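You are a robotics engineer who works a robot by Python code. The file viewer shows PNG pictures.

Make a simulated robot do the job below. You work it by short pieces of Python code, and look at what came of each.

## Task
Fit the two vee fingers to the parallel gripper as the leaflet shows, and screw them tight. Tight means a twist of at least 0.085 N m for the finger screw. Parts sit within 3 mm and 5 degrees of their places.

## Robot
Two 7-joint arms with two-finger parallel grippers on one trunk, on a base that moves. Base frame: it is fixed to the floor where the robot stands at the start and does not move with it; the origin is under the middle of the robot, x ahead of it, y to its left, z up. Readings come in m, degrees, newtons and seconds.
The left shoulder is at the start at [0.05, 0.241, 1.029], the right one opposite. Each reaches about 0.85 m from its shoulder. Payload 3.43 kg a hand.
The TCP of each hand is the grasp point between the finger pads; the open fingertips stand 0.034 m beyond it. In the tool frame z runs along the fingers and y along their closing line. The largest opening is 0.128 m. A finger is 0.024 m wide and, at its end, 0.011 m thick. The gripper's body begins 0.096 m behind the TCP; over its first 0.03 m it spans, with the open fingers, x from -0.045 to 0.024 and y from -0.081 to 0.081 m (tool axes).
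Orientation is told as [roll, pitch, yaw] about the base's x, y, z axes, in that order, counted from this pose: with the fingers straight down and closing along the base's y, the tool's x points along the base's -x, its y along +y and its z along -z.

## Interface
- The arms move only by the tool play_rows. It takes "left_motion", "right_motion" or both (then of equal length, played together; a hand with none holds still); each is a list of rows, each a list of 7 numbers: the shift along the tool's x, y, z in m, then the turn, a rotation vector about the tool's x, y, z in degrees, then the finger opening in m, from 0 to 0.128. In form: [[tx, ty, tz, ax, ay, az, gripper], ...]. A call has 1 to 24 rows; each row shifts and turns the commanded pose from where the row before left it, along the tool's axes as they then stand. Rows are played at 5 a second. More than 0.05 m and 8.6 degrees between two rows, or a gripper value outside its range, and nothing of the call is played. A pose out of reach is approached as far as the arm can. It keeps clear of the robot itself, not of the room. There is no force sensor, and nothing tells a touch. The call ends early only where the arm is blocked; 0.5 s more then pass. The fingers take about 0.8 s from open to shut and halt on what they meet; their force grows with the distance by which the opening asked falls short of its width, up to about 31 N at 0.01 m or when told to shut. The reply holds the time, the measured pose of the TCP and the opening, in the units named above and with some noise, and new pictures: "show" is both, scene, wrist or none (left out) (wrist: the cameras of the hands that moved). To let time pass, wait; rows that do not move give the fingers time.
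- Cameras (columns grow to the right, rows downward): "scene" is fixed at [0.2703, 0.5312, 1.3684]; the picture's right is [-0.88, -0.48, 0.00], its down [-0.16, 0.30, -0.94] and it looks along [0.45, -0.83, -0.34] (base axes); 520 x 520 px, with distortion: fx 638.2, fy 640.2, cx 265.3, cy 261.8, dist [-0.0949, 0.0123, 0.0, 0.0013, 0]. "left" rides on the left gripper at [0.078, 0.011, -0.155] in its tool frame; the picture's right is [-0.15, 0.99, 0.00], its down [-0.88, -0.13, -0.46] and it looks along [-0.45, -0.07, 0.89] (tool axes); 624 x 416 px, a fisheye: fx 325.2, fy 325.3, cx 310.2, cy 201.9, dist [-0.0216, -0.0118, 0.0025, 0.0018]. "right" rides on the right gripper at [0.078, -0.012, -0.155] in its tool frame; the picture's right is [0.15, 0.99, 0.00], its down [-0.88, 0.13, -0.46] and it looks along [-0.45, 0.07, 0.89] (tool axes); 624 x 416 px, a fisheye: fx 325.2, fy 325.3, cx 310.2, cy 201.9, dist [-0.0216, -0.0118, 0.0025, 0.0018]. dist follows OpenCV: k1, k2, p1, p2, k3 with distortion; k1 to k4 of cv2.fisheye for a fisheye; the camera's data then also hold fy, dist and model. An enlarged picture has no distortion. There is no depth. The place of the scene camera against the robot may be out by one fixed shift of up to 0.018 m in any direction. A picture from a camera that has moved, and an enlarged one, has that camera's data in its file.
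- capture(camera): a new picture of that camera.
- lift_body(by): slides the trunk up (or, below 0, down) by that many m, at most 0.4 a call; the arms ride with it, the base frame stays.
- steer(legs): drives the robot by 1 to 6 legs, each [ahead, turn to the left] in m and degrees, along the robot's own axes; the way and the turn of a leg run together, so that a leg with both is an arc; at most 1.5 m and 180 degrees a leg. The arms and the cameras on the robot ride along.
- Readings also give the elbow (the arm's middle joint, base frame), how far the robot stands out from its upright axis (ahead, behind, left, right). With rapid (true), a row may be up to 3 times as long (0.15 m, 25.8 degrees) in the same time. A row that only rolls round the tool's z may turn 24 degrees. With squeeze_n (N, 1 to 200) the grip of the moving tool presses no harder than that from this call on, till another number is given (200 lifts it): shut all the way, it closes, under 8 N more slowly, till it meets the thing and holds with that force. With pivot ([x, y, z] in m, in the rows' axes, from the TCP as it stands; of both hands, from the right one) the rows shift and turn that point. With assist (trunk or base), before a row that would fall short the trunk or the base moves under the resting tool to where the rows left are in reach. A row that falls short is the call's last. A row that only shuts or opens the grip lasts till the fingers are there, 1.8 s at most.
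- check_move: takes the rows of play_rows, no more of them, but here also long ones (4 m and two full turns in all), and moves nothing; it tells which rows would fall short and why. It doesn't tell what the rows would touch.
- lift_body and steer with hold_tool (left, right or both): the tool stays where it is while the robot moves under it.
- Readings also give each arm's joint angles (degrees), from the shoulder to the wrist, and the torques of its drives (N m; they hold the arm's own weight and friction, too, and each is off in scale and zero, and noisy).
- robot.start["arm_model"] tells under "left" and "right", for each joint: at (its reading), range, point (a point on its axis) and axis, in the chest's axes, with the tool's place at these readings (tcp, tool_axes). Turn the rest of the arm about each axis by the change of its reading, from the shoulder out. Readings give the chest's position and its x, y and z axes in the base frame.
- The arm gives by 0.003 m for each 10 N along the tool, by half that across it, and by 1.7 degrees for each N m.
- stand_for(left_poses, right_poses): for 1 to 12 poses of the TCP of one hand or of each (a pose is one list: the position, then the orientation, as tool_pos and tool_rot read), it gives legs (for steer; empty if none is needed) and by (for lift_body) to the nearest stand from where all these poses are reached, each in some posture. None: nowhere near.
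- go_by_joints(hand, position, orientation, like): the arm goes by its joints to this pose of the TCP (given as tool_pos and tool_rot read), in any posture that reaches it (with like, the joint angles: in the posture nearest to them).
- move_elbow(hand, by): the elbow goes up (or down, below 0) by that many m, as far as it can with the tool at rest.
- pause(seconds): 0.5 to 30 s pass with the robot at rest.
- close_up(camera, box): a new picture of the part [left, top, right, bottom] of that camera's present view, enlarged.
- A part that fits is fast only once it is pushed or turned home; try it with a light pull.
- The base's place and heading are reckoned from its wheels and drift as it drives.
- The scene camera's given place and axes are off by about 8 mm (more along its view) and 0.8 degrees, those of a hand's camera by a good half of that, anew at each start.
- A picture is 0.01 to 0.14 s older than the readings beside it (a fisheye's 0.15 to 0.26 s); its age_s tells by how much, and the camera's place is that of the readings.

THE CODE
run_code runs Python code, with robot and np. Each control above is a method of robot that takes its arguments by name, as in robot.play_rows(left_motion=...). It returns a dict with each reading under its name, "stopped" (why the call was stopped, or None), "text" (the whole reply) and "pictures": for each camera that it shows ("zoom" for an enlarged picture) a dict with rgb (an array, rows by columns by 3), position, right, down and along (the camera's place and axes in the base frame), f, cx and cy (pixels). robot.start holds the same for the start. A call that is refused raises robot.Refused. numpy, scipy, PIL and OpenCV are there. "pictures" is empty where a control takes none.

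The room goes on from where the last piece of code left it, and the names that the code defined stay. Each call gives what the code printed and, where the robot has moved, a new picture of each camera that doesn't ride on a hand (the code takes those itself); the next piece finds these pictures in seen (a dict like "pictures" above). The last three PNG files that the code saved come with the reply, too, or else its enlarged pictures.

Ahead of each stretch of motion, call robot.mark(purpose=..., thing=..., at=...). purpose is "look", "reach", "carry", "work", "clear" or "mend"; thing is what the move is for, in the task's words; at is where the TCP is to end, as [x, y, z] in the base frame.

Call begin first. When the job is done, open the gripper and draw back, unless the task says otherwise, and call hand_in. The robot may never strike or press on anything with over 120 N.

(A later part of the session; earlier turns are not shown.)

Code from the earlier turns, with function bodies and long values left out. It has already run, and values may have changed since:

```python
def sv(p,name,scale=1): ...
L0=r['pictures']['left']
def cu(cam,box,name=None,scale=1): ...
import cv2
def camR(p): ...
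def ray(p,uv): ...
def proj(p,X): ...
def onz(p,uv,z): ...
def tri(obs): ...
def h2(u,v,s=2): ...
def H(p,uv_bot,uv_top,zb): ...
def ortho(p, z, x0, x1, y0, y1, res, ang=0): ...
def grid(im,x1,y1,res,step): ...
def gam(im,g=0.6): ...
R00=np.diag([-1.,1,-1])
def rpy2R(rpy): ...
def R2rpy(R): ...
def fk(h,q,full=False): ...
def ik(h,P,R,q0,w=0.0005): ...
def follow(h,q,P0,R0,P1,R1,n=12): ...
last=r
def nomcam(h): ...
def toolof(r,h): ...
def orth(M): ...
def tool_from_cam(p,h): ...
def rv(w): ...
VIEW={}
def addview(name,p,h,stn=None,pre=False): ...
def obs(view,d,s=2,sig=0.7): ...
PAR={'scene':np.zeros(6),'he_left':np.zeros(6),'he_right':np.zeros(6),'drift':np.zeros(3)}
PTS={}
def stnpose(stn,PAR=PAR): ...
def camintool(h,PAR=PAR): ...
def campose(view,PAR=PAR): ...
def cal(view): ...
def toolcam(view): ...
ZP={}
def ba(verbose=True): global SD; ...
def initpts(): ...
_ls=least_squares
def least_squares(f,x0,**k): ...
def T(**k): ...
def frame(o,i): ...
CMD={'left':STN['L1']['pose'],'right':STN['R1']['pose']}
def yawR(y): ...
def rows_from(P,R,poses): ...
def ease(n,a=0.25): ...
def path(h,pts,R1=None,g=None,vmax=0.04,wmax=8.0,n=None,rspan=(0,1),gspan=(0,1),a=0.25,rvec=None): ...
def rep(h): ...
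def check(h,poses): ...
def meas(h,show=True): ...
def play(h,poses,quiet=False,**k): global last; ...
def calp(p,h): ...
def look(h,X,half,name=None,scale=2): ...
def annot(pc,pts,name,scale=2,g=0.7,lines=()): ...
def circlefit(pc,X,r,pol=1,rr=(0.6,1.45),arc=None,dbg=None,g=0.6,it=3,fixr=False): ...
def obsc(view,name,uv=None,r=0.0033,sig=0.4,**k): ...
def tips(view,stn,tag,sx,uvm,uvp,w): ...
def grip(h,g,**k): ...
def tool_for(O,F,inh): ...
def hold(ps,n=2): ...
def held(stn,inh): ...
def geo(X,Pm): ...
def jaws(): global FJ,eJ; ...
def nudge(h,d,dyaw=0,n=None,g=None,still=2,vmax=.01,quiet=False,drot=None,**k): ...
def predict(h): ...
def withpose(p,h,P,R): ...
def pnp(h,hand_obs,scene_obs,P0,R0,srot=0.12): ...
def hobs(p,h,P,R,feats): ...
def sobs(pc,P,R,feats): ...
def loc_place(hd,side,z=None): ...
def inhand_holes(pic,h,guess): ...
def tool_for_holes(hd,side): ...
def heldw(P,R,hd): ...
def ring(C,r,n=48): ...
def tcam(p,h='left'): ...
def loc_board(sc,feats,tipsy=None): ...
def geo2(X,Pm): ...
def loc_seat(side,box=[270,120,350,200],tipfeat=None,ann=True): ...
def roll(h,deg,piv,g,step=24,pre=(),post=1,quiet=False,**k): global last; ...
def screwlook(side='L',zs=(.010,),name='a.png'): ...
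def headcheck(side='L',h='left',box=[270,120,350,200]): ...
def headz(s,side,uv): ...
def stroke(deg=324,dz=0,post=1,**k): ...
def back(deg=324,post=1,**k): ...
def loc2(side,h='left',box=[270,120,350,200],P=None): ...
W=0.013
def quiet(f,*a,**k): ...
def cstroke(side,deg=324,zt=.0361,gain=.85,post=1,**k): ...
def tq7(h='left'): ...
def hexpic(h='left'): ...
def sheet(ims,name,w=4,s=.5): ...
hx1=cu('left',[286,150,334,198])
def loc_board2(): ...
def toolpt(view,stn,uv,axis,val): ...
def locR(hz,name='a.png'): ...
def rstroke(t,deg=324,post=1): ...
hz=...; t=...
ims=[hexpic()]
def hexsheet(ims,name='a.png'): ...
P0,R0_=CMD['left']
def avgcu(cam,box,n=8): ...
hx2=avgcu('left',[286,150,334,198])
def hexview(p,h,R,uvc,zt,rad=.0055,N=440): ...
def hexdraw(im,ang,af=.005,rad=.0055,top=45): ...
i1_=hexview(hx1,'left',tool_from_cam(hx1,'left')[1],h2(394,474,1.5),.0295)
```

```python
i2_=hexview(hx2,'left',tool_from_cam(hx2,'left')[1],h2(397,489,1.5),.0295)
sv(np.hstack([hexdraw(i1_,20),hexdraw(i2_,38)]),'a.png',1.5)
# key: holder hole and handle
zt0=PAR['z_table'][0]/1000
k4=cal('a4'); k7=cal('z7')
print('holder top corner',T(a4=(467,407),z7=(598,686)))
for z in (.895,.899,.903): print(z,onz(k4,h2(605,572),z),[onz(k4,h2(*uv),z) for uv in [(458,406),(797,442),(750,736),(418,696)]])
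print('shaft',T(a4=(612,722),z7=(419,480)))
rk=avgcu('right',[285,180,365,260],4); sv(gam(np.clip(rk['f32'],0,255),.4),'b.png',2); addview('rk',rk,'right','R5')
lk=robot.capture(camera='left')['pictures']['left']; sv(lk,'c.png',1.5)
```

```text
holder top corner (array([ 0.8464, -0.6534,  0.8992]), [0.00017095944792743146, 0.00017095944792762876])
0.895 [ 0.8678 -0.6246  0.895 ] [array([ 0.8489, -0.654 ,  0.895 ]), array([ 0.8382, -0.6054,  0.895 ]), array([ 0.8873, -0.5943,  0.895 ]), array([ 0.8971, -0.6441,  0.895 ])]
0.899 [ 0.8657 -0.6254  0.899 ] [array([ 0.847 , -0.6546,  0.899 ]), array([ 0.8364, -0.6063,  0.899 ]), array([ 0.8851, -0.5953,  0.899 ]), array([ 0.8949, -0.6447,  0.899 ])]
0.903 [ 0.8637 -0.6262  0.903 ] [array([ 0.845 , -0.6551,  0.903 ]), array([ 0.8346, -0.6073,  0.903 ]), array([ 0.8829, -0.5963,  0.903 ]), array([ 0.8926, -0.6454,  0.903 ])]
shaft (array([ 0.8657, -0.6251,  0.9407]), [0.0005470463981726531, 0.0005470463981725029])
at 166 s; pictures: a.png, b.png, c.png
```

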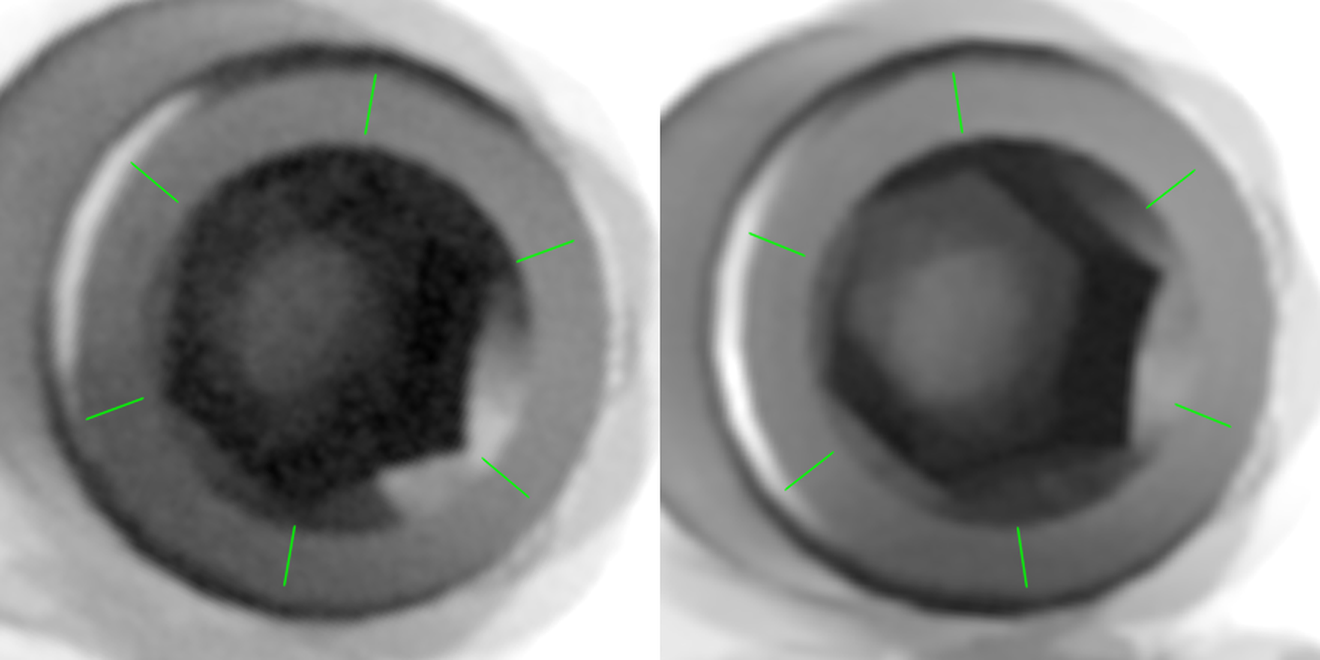

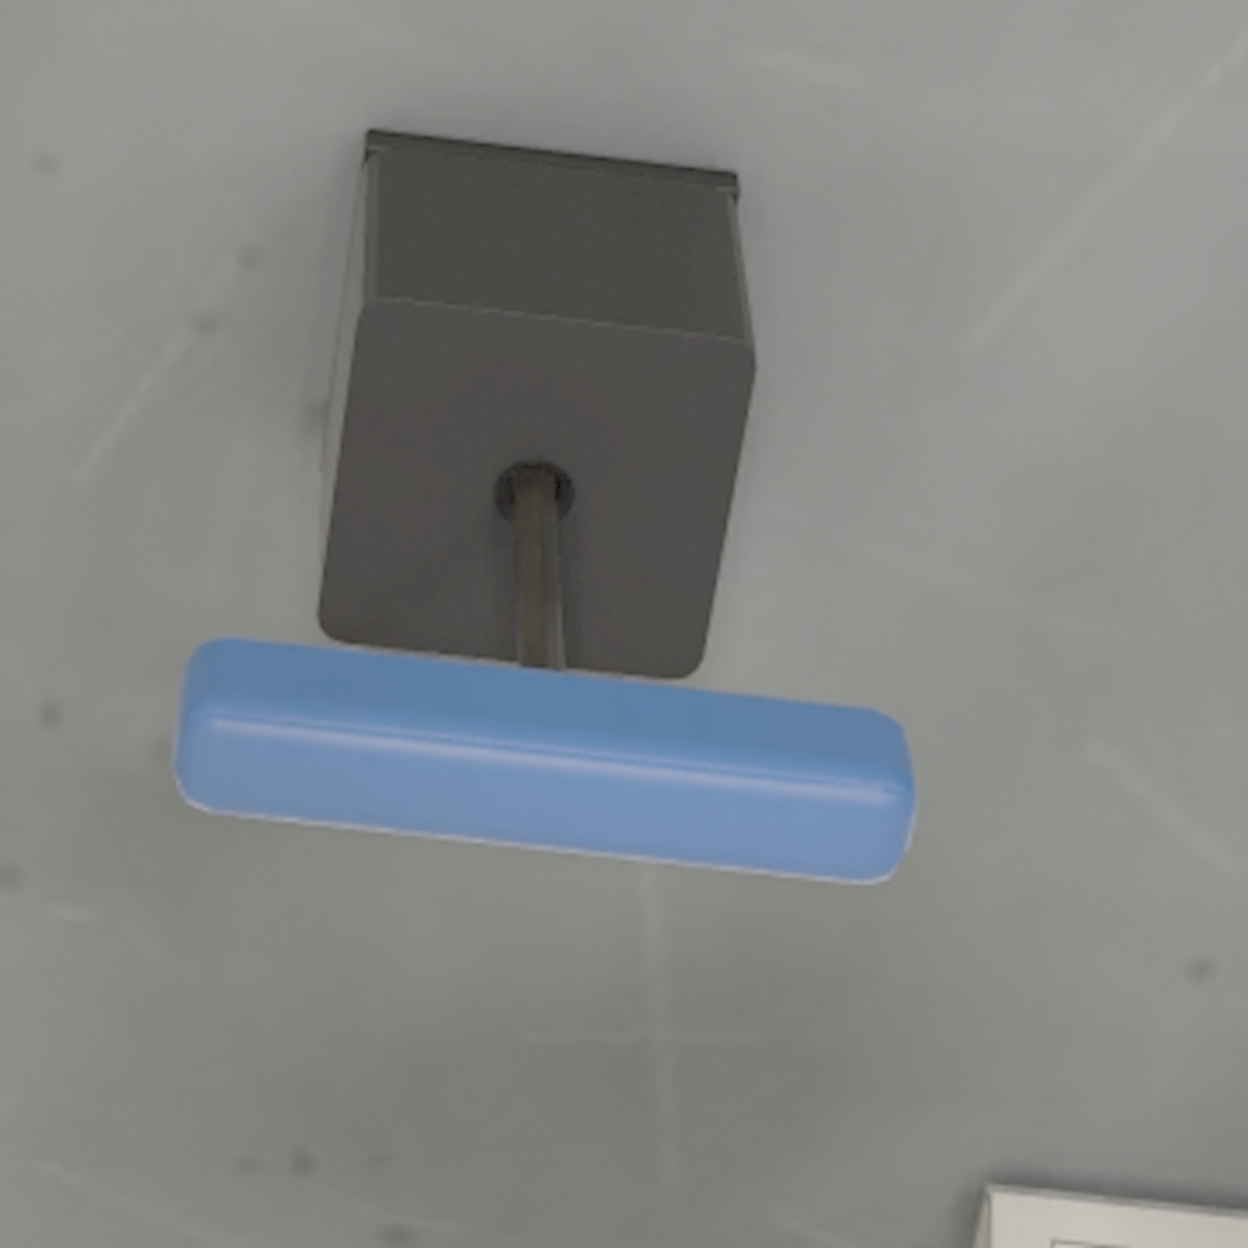

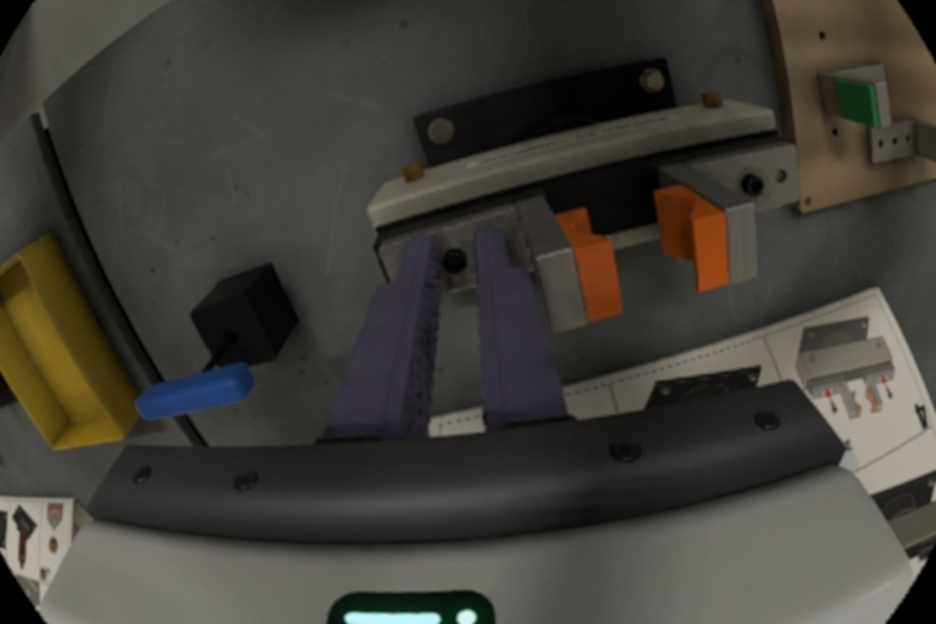

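```python
HEX={'L':20.,'R':18.5}
lk=avgcu('left',[80,170,210,300],4); sv(gam(np.clip(lk['f32'],0,255),.4),'a.png',2); addview('lk',lk,'left','L13')
lk2=avgcu('left',[420,80,550,200],4); sv(gam(np.clip(lk2['f32'],0,255),.5),'b.png',2); addview('lk2',lk2,'left','L13')
cp=np.array(last['chest position']); CA=np.array(last['chest axes'])
def to_chest(P,R): return CA@(np.array(P)-cp),CA@R
qr=np.array(last['right_joint angles']); print(qr,CMD['right'][0],last['right_tool_pos'])
for seed in ([120,20,108,88,62,85,0],[120,20,-108,88,-62,85,0],[100,30,90,80,80,90,20],qr):
    print('seed',seed)
    for n,Pw,y in [('key',[.8657,-.6252,.985],-78),('keyup',[.8657,-.6252,1.06],-78),('R',[.8033,-.4726,1.10],-78),('L',[.7758,-.3391,1.10],-78),('Lup',[.7758,-.3391,1.16],-78)]:
        q,e=ik('right',*to_chest(Pw,yawR(y)),np.array(seed,float)); print('  ',n,np.round(q),round(e,3),np.round(fk('right',q,True)[2][3],2))
```

```text
[  -7.6  144.6   50.7   94.2  -29.2  107.5 -135.2] [ 0.6761 -0.7014  1.2581] [0.6762, -0.7013, 1.2583]
seed [120, 20, 108, 88, 62, 85, 0]
   key [140. -23. 147. 123.  89.  52. 172.] 18.861 [ 0.25 -0.13  0.21]
   keyup [149. -23. 147. 126.  85.  53. 172.] 21.556 [ 0.21 -0.13  0.24]
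   R [153. -23. 147. 128.  82.  69. 172.] 30.8 [ 0.2  -0.13  0.25]
   L [148. -23. 147. 125.  85.  79. 172.] 40.008 [ 0.22 -0.13  0.24]
   Lup [155. -23. 147. 125.  82.  80. 172.] 41.514 [ 0.19 -0.13  0.26]
seed [120, 20, -108, 88, -62, 85, 0]
   key [ 115.   33. -110.   88.  -69.   86.  -41.] 0.0 [ 0.3  -0.4   0.11]
   keyup [ 120.   32. -106.   82.  -65.   95.  -44.] 0.0 [ 0.29 -0.39  0.13]
   R [122.   9. -99.  71. -59.  97. -30.] 0.0 [ 0.31 -0.27  0.16]
   L [120. -19. -99.  39. -58. 101. -33.] 0.0 [ 0.3  -0.12  0.14]
   Lup [123. -23. -90.  26. -64. 110. -37.] 0.771 [ 0.28 -0.1   0.15]
seed [100, 30, 90, 80, 80, 90, 20]
   key [140. -23. 147. 123.  89.  52. 172.] 18.861 [ 0.25 -0.13  0.21]
   keyup [149. -23. 147. 126.  85.  53. 172.] 21.556 [ 0.21 -0.13  0.24]
   R [153. -23. 147. 128.  82.  69. 172.] 30.8 [ 0.2  -0.13  0.25]
   L [148. -23. 147. 125.  85.  79. 172.] 40.008 [ 0.22 -0.13  0.24]
   Lup [155. -23. 147. 125.  82.  80. 172.] 41.514 [ 0.19 -0.13  0.26]
seed [  -7.6  144.6   50.7   94.2  -29.2  107.5 -135.2]
   key [-64. 147.  68.  88. -68.  85. -42.] 0.0 [ 0.3  -0.39  0.11]
   keyup [-66. 147.  84.  83. -71. 100. -41.] 0.177 [ 0.3  -0.39  0.11]
   R [-63. 147.  90.  99. -66.  89. -23.] 9.807 [ 0.29 -0.39  0.12]
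   L [-64. 147.  90. 106. -66.  75. -17.] 19.547 [ 0.29 -0.39  0.12]
   Lup [-57. 147.  90. 103. -60.  77. -18.] 20.425 [ 0.28 -0.39  0.15]
at 166 s; pictures: a.png, b.png
```

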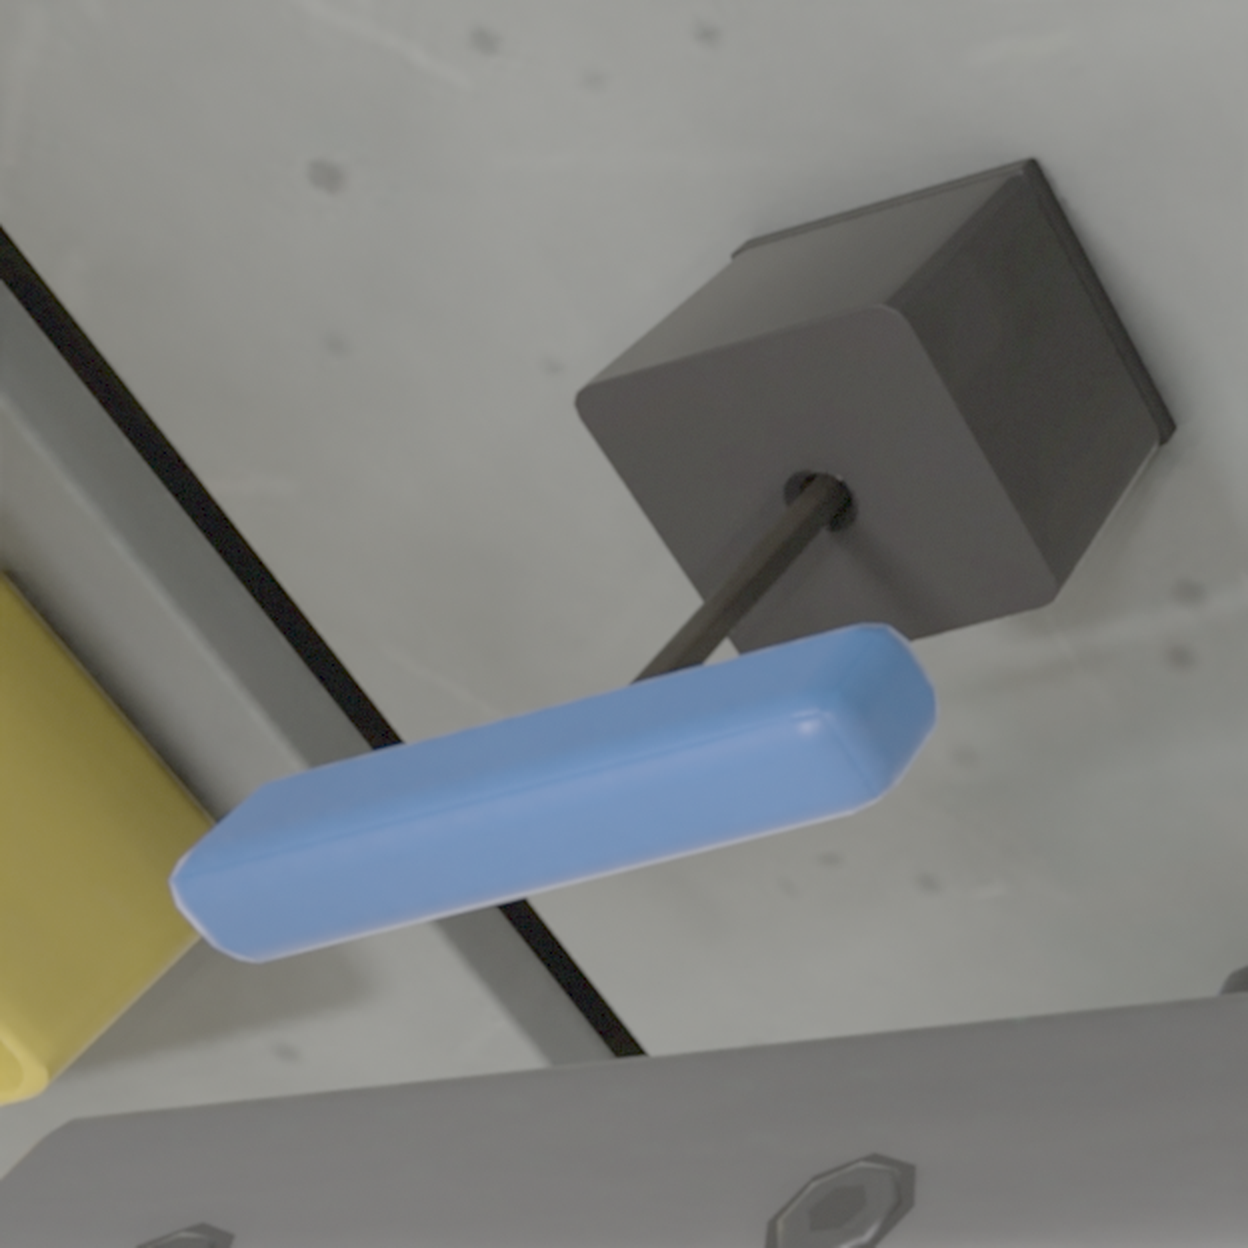

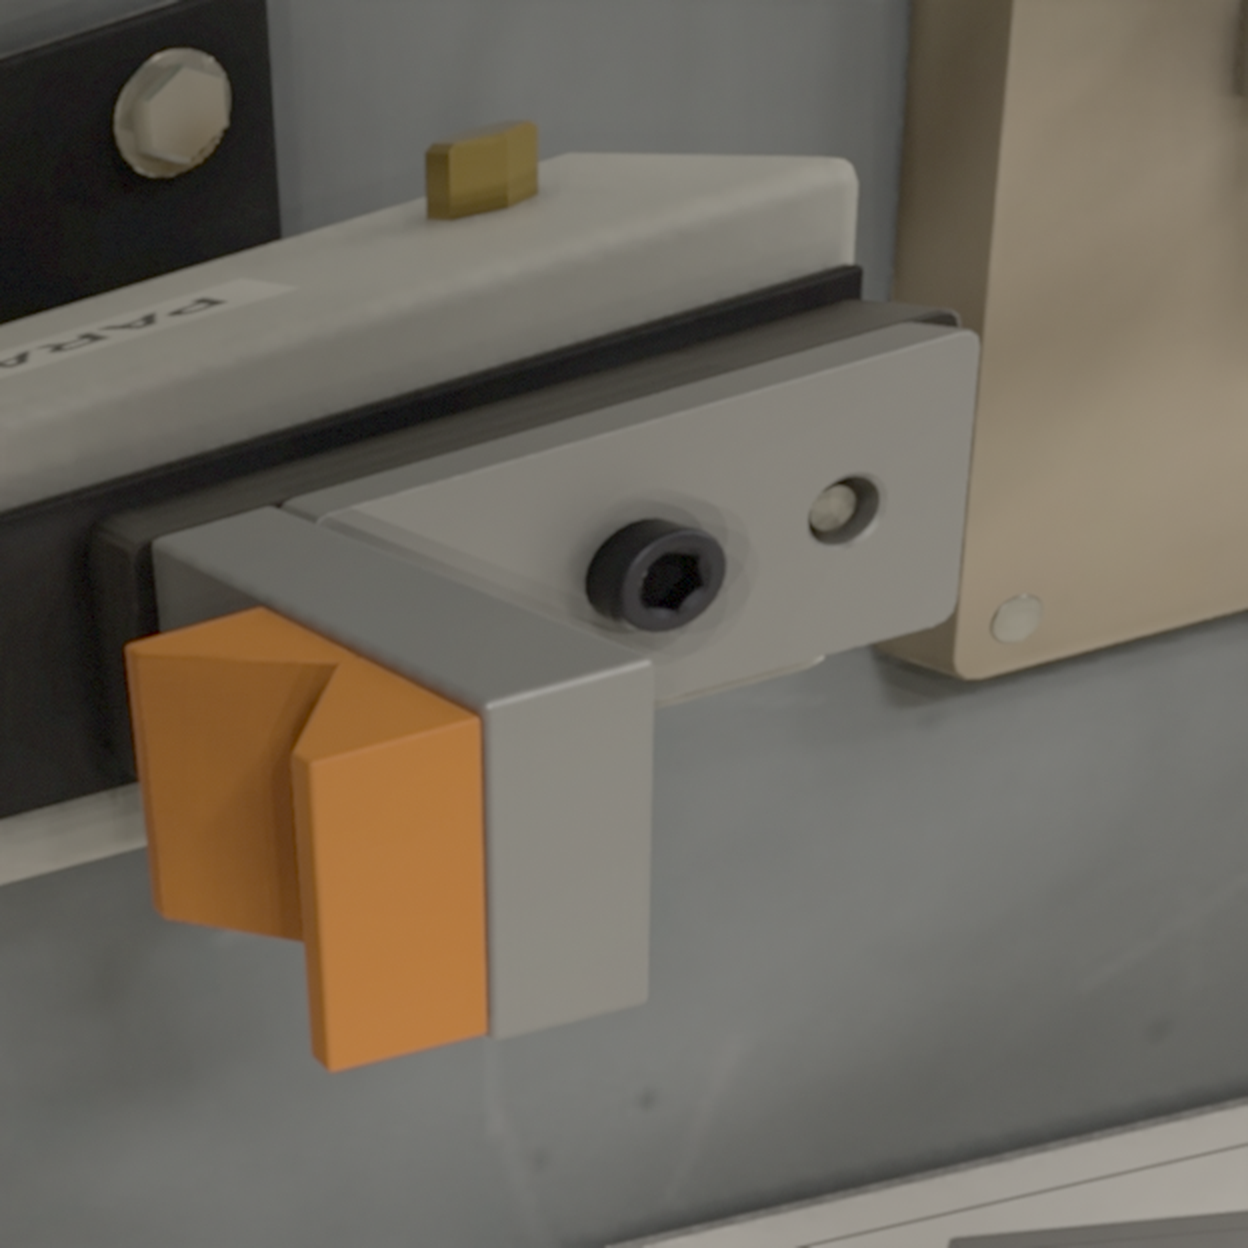

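```python
# localise the new stations
obsc('lk2','Lo',(844,510),rr=(.8,1.25)); obs('lk2',dict(c3=(1017,619),b1=(184,114)),sig=1.5)
PTS['kh']=np.array([.8657,-.6252,.899])
obs('a4',dict(kh=(605,572),t1=(1174,981),t2=(192,762),t3=(406,1144),t4=(323,430),t5=(115,50),t6=(566,83)))
obs('rk',dict(kh=(534,492),t1=(1201,968),t2=(51,714),t3=(302,1163),t4=(204,323)))
obs('lk',dict(kh=(820,500),t5=(326,175),t6=(706,33)),sig=1.2)
for n in ('t1','t2','t3','t4','t5','t6'): ZP[n]='table'
initpts(); ba(False); print(PTS['kh'],SD['kh'],PAR['s_L13'],PAR['s_R5'])
def bluemask(p):
    a=(p['f32'] if 'f32' in p else p['rgb']).astype('f4'); m=((a[...,2]-a[...,0])>.3*a[...,2])&(a[...,2]>20)&(a[...,1]>a[...,0]*1.15)
    n,l,st,_=cv2.connectedComponentsWithStats(m.astype('u1')); k=1+st[1:,4].argmax(); return (l==k).astype('u1')
dirs=np.c_[np.cos(np.radians(np.arange(0,360,10))),np.sin(np.radians(np.arange(0,360,10)))]
sph=np.array([[np.cos(a)*np.cos(b),np.sin(a)*np.cos(b),np.sin(b)] for a in np.radians(np.arange(0,360,15)) for b in np.radians(np.arange(-90,91,15))])
def hpts(C,R,dim,r=.004): return C+np.vstack([(np.array([sx,sy,sz])*(dim/2-r)+r*sph) for sx in(-1,1) for sy in(-1,1) for sz in(-1,1)])@R.T
def supp(p): ys,xs=np.nonzero(bluemask(p)); return (np.c_[xs,ys]@dirs.T).max(0)+.4
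vs=[(cal(v),supp(VIEW[v][0])) for v in ('z7','rk','lk','a4')]
def f(x): X=hpts(x[:3]/1000,rv([0,0,x[3]])@rv([x[8],x[9],0]),x[4:7]/1000,x[7]/1000); return np.concatenate([(proj(p,X)@dirs.T).max(0)-s for p,s in vs])
s=_ls(f,[865.7,-625.2,962,102,80,14,18,4,0,0],loss='soft_l1'); print(np.round(s.x,2),np.sqrt((s.fun**2).mean())); KH=s.x.copy()
```

```text
lk2 Lo [843.  510.5] d 6.37 e 0.04
[ 0.8659 -0.6257  0.8997] [0.9048 0.8321 0.7747] [-1.1221  0.6137 -0.7819 -0.0034  0.0465  0.0066] [ 0.306  -0.2187  0.3376  0.0006 -0.0909 -0.0283]
[ 866.13 -625.57  961.6   101.94   83.89   15.23   19.42    4.62   -1.01   -0.18] 0.8673737346772048
at 166 s; pictures: none, as the robot has not moved
```

```python
Bq=rv([0,0,12])
def uvz(u,v,z): return Bq@np.array([u,v,z])
cp2=cp+[0,0,.08]
def to_chest2(P,R): return CA@(np.array(P)-cp2),CA@R
arms={}
for n,Pw,y in [('key',[.866,-.6256,.967],-78),('keyup',[.866,-.6256,1.09],-78),('R',[.8033,-.4726,1.075],-78),('L',[.7758,-.3391,1.075],-78),('L2',[.7758,-.3391,1.075],-140),('Lup',[.7758,-.3391,1.14],-78)]:
    q,e=ik('right',*to_chest2(Pw,yawR(y)),np.array([115,20,-110,80,-69,86,-41.])); print(n,np.round(q),round(e,3)); arms[n]=fk('right',q,True)
def tiltR(yaw,pitch): return rv([0,0,yaw])@rv([0,-pitch,0])@R00
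tL,RcL=camintool('left')
for (u,v,z,yaw,pitch) in [(.52,-.32,1.09,-10,12),(.52,-.33,1.10,-20,15),(.52,-.33,1.10,3,15),(.53,-.33,1.10,-25,10)]:
    P=uvz(u,v,z); R=tiltR(yaw,pitch); q,e=ik('left',*to_chest2(P,R),np.array(last['left_joint angles']))
    pc=withpose(L0,'left',P,R); F=fk('left',q,True)
    A=np.array([F[2][3]+(F[2][5]-F[2][3])*t for t in np.linspace(0,1,8)]+[F[2][5]+(F[0]-F[2][5])*t for t in np.linspace(0,1.1,8)])
    G=arms['L']; Bp=np.array([G[2][3]+(G[2][5]-G[2][3])*t for t in np.linspace(0,1,8)]+[G[2][5]+(G[0]-G[2][5])*t for t in np.linspace(0,1.1,8)])
    print((u,v,z,yaw,pitch),np.round(q),round(e,2),np.round(proj(pc,[PTS['Lm'],PTS['Rm'],PTS['Lm']+[0,0,.04],PTS['Rm']+[0,0,.04],PTS['kh']])).tolist(),'clear',np.round(np.linalg.norm(A[:,None]-Bp[None],axis=2).min(),3))
```

```text
key [ 107.   33. -116.   91.  -75.   74.  -39.] 0.0
keyup [ 118.   33. -110.   86.  -67.   88.  -42.] 0.0
R [ 116.   11. -106.   82.  -64.   83.  -26.] 0.0
L [ 112.  -14. -104.   55.  -62.   88.  -26.] 0.0
L2 [ 116.  -15. -110.   55.  -54.   84.   34.] 0.0
Lup [ 117.  -16. -101.   47.  -59.   95.  -30.] 0.0
(0.52, -0.32, 1.09, -10, 12) [ 109.   85.  -79.  142.  -73.   97. -141.] 0.0 [[255.0, 274.0], [186.0, 299.0], [253.0, 298.0], [181.0, 320.0], [150.0, 301.0]] clear 0.237
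(0.52, -0.33, 1.1, -20, 15) [ 110.   86.  -78.  142.  -70.   95. -151.] 0.0 [[291.0, 258.0], [227.0, 292.0], [291.0, 283.0], [225.0, 314.0], [193.0, 300.0]] clear 0.229
(0.52, -0.33, 1.1, 3, 15) [ 142.   81. -110.  144.  -72.   93. -124.] 0.29 [[222.0, 247.0], [146.0, 262.0], [218.0, 271.0], [139.0, 284.0], [105.0, 260.0]] clear 0.229
(0.53, -0.33, 1.1, -25, 10) [ 108.   80.  -78.  137.  -70.   98. -155.] 0.0 [[303.0, 272.0], [241.0, 311.0], [303.0, 296.0], [239.0, 333.0], [210.0, 323.0]] clear 0.224
at 166 s; pictures: none, as the robot has not moved
```

```python
for (u,v,z,yaw,pitch) in [(.55,-.34,1.10,-28,22),(.55,-.35,1.09,-28,24),(.56,-.34,1.09,-30,22),(.55,-.33,1.08,-26,25)]:
    P=uvz(u,v,z); R=tiltR(yaw,pitch); q,e=ik('left',*to_chest2(P,R),np.array(last['left_joint angles']))
    pc=withpose(L0,'left',P,R); F=fk('left',q,True)
    A=np.array([F[2][3]+(F[2][5]-F[2][3])*t for t in np.linspace(0,1,8)]+[F[2][5]+(F[0]-F[2][5])*t for t in np.linspace(0,1.14,8)])
    print((u,v,z,yaw,pitch),np.round(q),round(e,2),np.round(proj(pc,[PTS['Lm'],PTS['Rm'],PTS['Lm']+[0,0,.04],PTS['Rm']+[0,0,.04],PTS['kh']])).tolist(),'clear',np.round(np.linalg.norm(A[:,None]-Bp[None],axis=2).min(),3),'cam',Bq.T@pc['position'])
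# joint-space way of the right arm
qk,e=ik('right',*to_chest2([.866,-.6256,1.10],yawR(-78)),np.array([115,30,-110,85,-69,86,-41.])); print(qk,e)
for t in np.linspace(0,1,9):
    F=fk('right',qr+(qk-qr)*t,True); print(np.round(CA.T@F[0]+cp2,3),np.round(F[1][:,2],2),np.round(CA.T@F[2][3]+cp2,2))
print(check('right',path('right',[[.866,-.6256,1.02]],yawR(-78),0.04,n=14)))
```

```text
(0.55, -0.34, 1.1, -28, 22) [ 108.   87.  -80.  140.  -74.   86. -163.] 0.0 [[301.0, 221.0], [243.0, 262.0], [302.0, 247.0], [242.0, 285.0], [214.0, 273.0]] clear 0.195 cam [ 0.4615 -0.2481  1.2144]
(0.55, -0.35, 1.09, -28, 24) [ 107.   88.  -82.  142.  -76.   82. -162.] 0.0 [[306.0, 217.0], [246.0, 258.0], [307.0, 244.0], [244.0, 282.0], [216.0, 268.0]] clear 0.186 cam [ 0.4585 -0.2556  1.1999]
(0.56, -0.34, 1.09, -30, 22) [ 106.   87.  -82.  139.  -75.   84. -167.] 0.0 [[301.0, 225.0], [244.0, 267.0], [302.0, 251.0], [243.0, 290.0], [218.0, 277.0]] clear 0.188 cam [ 0.4747 -0.2451  1.2044]
(0.55, -0.33, 1.08, -26, 25) [ 108.   94.  -84.  143.  -78.   81. -165.] 0.0 [[289.0, 228.0], [231.0, 264.0], [290.0, 255.0], [229.0, 288.0], [202.0, 270.0]] clear 0.2 cam [ 0.4538 -0.2377  1.1876]
[ 118.0185   32.674  -108.5264   85.6145  -66.589    89.4492  -42.5346] 3.0189933525672993e-06
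[ 0.677 -0.7    1.338] [-0.  0. -1.] [ 0.51 -0.93  1.47]
[ 0.705 -0.806  1.345] [ 0.15  0.19 -0.97] [ 0.46 -1.    1.42]
[ 0.725 -0.886  1.307] [ 0.25  0.39 -0.89] [ 0.44 -1.05  1.35]
[ 0.754 -0.91   1.241] [ 0.26  0.56 -0.79] [ 0.46 -1.07  1.27]
[ 0.793 -0.873  1.178] [ 0.18  0.68 -0.71] [ 0.51 -1.07  1.21]
[ 0.824 -0.793  1.136] [ 0.04  0.7  -0.71] [ 0.58 -1.04  1.19]
[ 0.839 -0.705  1.112] [-0.09  0.6  -0.8 ] [ 0.64 -1.    1.21]
[ 0.846 -0.643  1.098] [-0.11  0.36 -0.93] [ 0.69 -0.94  1.26]
[ 0.866 -0.626  1.1  ] [ 0.  0. -1.] [ 0.7  -0.87  1.33]
every row is in reach
at 166 s; pictures: scene
```

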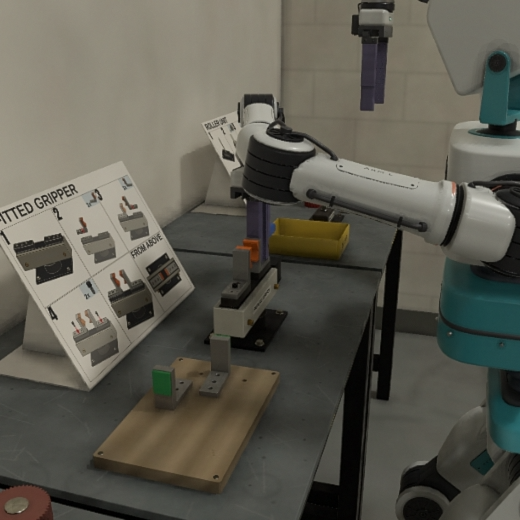

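```python
for (u,v,z,yaw,pitch) in [(.55,-.35,1.10,8,14),(.55,-.35,1.10,10,17),(.56,-.34,1.10,8,16)]:
    P=uvz(u,v,z); R=tiltR(yaw,pitch); q,e=ik('left',*to_chest2(P,R),np.array(last['left_joint angles']))
    pc=withpose(L0,'left',P,R); F=fk('left',q,True)
    A=np.array([F[2][3]+(F[2][5]-F[2][3])*t for t in np.linspace(0,1,8)]+[F[2][5]+(F[0]-F[2][5])*t for t in np.linspace(0,1.14,8)])
    print((u,v,z,yaw,pitch),np.round(q),round(e,2),np.round(proj(pc,[PTS['Lm'],PTS['Rm'],PTS['Lm']+[0,0,.04],PTS['Rm']+[0,0,.04],PTS['kh']])).tolist(),'clear',np.round(np.linalg.norm(A[:,None]-Bp[None],axis=2).min(),3),'cam',Bq.T@pc['position'])
Pk,Rk=uvz(.55,-.345,1.10),tiltR(9,17)
robot.mark(purpose='clear',thing='second finger screw',at=Pk.tolist())
z0=last['left_tool_pos'][2]
last=robot.lift_body(by=0.08); print(last['stopped'],last['left_tool_pos'],last['right_tool_pos'],last['chest position'],last['trunk travel left (down, up)'])
for h in CMD: CMD[h]=(CMD[h][0]+[0,0,.08],CMD[h][1])
assert last['left_tool_pos'][2]>1.06
ps=hold(path('left',[Pk],Rk,vmax=.035),1); print(len(ps),check('left',ps))
play('left',ps)
p,P,R=meas('left'); sv(p,'a.png',1.5)
```

```text
(0.55, -0.35, 1.1, 8, 14) [ 109.   72.  -79.  139.  -77.   98. -114.] 0.0 [[213.0, 227.0], [129.0, 240.0], [207.0, 252.0], [119.0, 262.0], [85.0, 238.0]] clear 0.194 cam [ 0.4415 -0.3289  1.2309]
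(0.55, -0.35, 1.1, 10, 17) [ 109.   73.  -79.  142.  -79.   98. -111.] 0.0 [[207.0, 216.0], [122.0, 228.0], [201.0, 241.0], [113.0, 251.0], [77.0, 225.0]] clear 0.193 cam [ 0.4341 -0.3325  1.225 ]
(0.56, -0.34, 1.1, 8, 16) [ 108.   74.  -79.  139.  -79.   97. -117.] 0.0 [[201.0, 217.0], [119.0, 231.0], [195.0, 242.0], [110.0, 253.0], [78.0, 230.0]] clear 0.194 cam [ 0.447  -0.3186  1.227 ]
None [0.8032, -0.4726, 1.0732] [0.6763, -0.702, 1.3378] [0.3374, -0.5433, 1.2065] [-0.378, 0.023]
12 every row is in reach
left t 170.5 pos [0.6104, -0.2239, 1.0995] rot [-0.3, -17.3, 9.3] w 0.0158 q [109.5, 74.4, -79.0, 141.4, -78.9, 97.1, -113.3] tq [4.45, -3.01, 6.04, -2.2, -0.07, -0.1, 0.03] chest [0.3387, -0.5434, 1.208]
left cam-derived [ 0.6123 -0.2228  1.0997] [ -0.32 -17.25   9.27] minus cmd mm [ 2.56  0.34 -0.3 ] deg [-0.26 -0.29  0.18]
at 171 s; pictures: scene, a.png
```

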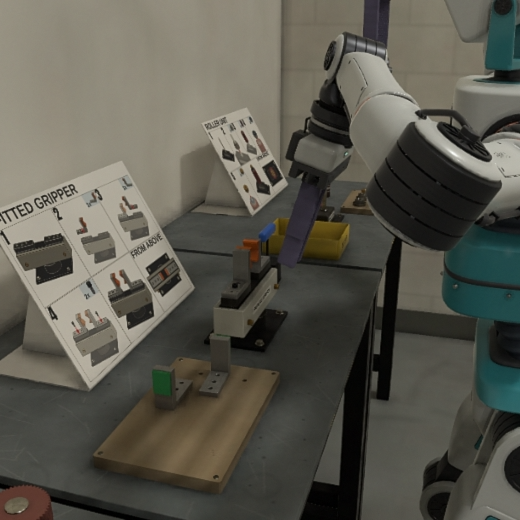

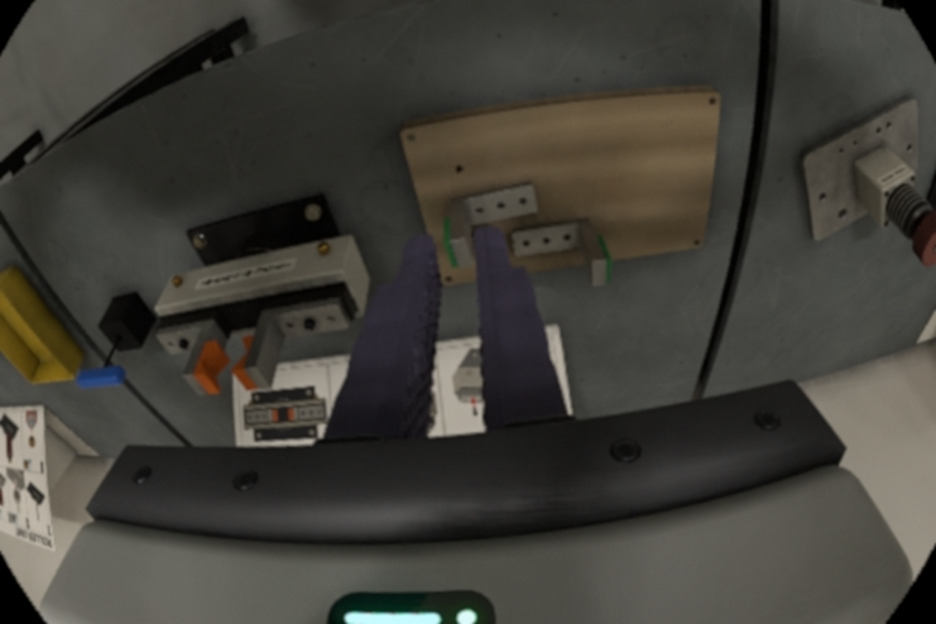

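```python
gK=np.array([KH[0]/1000,KH[1]/1000,0.967]); yK=KH[3]-180
robot.mark(purpose='reach',thing='hex key for the finger screws',at=gK.tolist())
Pp=gK+[0,0,.10]
last=robot.go_by_joints(hand='right',position=Pp.tolist(),orientation=[0,0,float(yK)],like=[116,33,-111,87,-68,86,-42]); print(last['stopped'],{a:b for a,b in last.items() if a not in robot.start and a!='pictures'}); rep('right')
CMD['right']=(Pp,yawR(yK))
p,P,R=meas('right'); sv(p,'a.png',1.5)
```

```text
None {}
right t 175.4 pos [0.8681, -0.6233, 1.0665] rot [-0.1, 0.0, -77.9] w 0.128 q [114.2, 33.3, -108.2, 87.4, -69.8, 86.9, -41.4] tq [14.35, -0.37, 4.39, -2.35, 0.06, 0.11, -0.13] chest [0.3388, -0.5433, 1.2083]
right cam-derived [ 0.8658 -0.6262  1.0657] [ -0.04  -0.1  -77.79] minus cmd mm [-0.33 -0.64 -1.27] deg [-0.11  0.02  0.27]
at 175 s; pictures: scene, a.png
```

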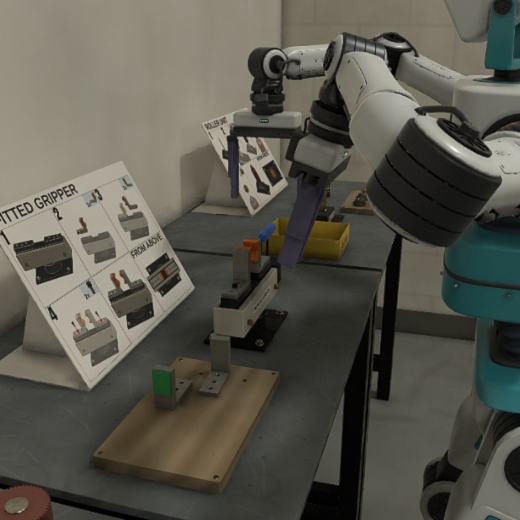

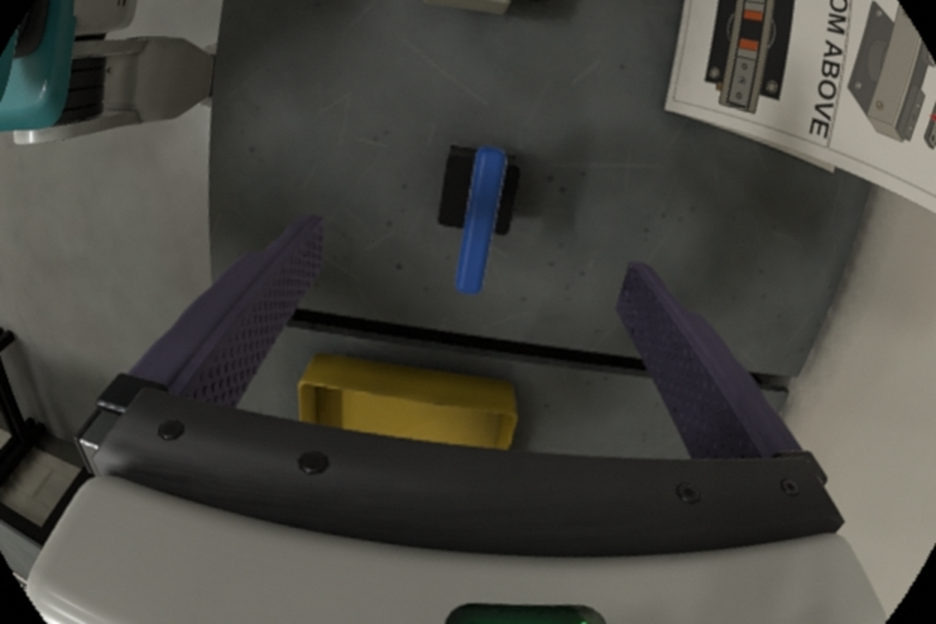

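```python
TS={k:PTS[k] for k in ('t1','t2','t3','t4','t5','t6','kh','s7','b2','Ro')}
u1=avgcu('right',[195,50,455,230],3); addview('u1',u1,'right','R6'); annot(cal('u1'),TS,'a.png',g=.5)
u2=cu('scene',[215,150,300,235]); addview('u2',u2,'scene'); P,R=stnpose('R6')
annot(cal('u2'),{f'{sx}{sy}':P+R@np.array([.0118*sx,sy*.065,.034]) for sx in(-1,1) for sy in(-1,1)},'b.png')
u3=avgcu('left',[45,170,165,290],3); addview('u3',u3,'left','L14'); annot(cal('u3'),{**TS,**{f'{sx}{sy}':P+R@np.array([.0118*sx,sy*.065,.034]) for sx in(-1,1) for sy in(-1,1)}},'c.png',g=.5)
```

```text
at 175 s; pictures: a.png, b.png, c.png
```

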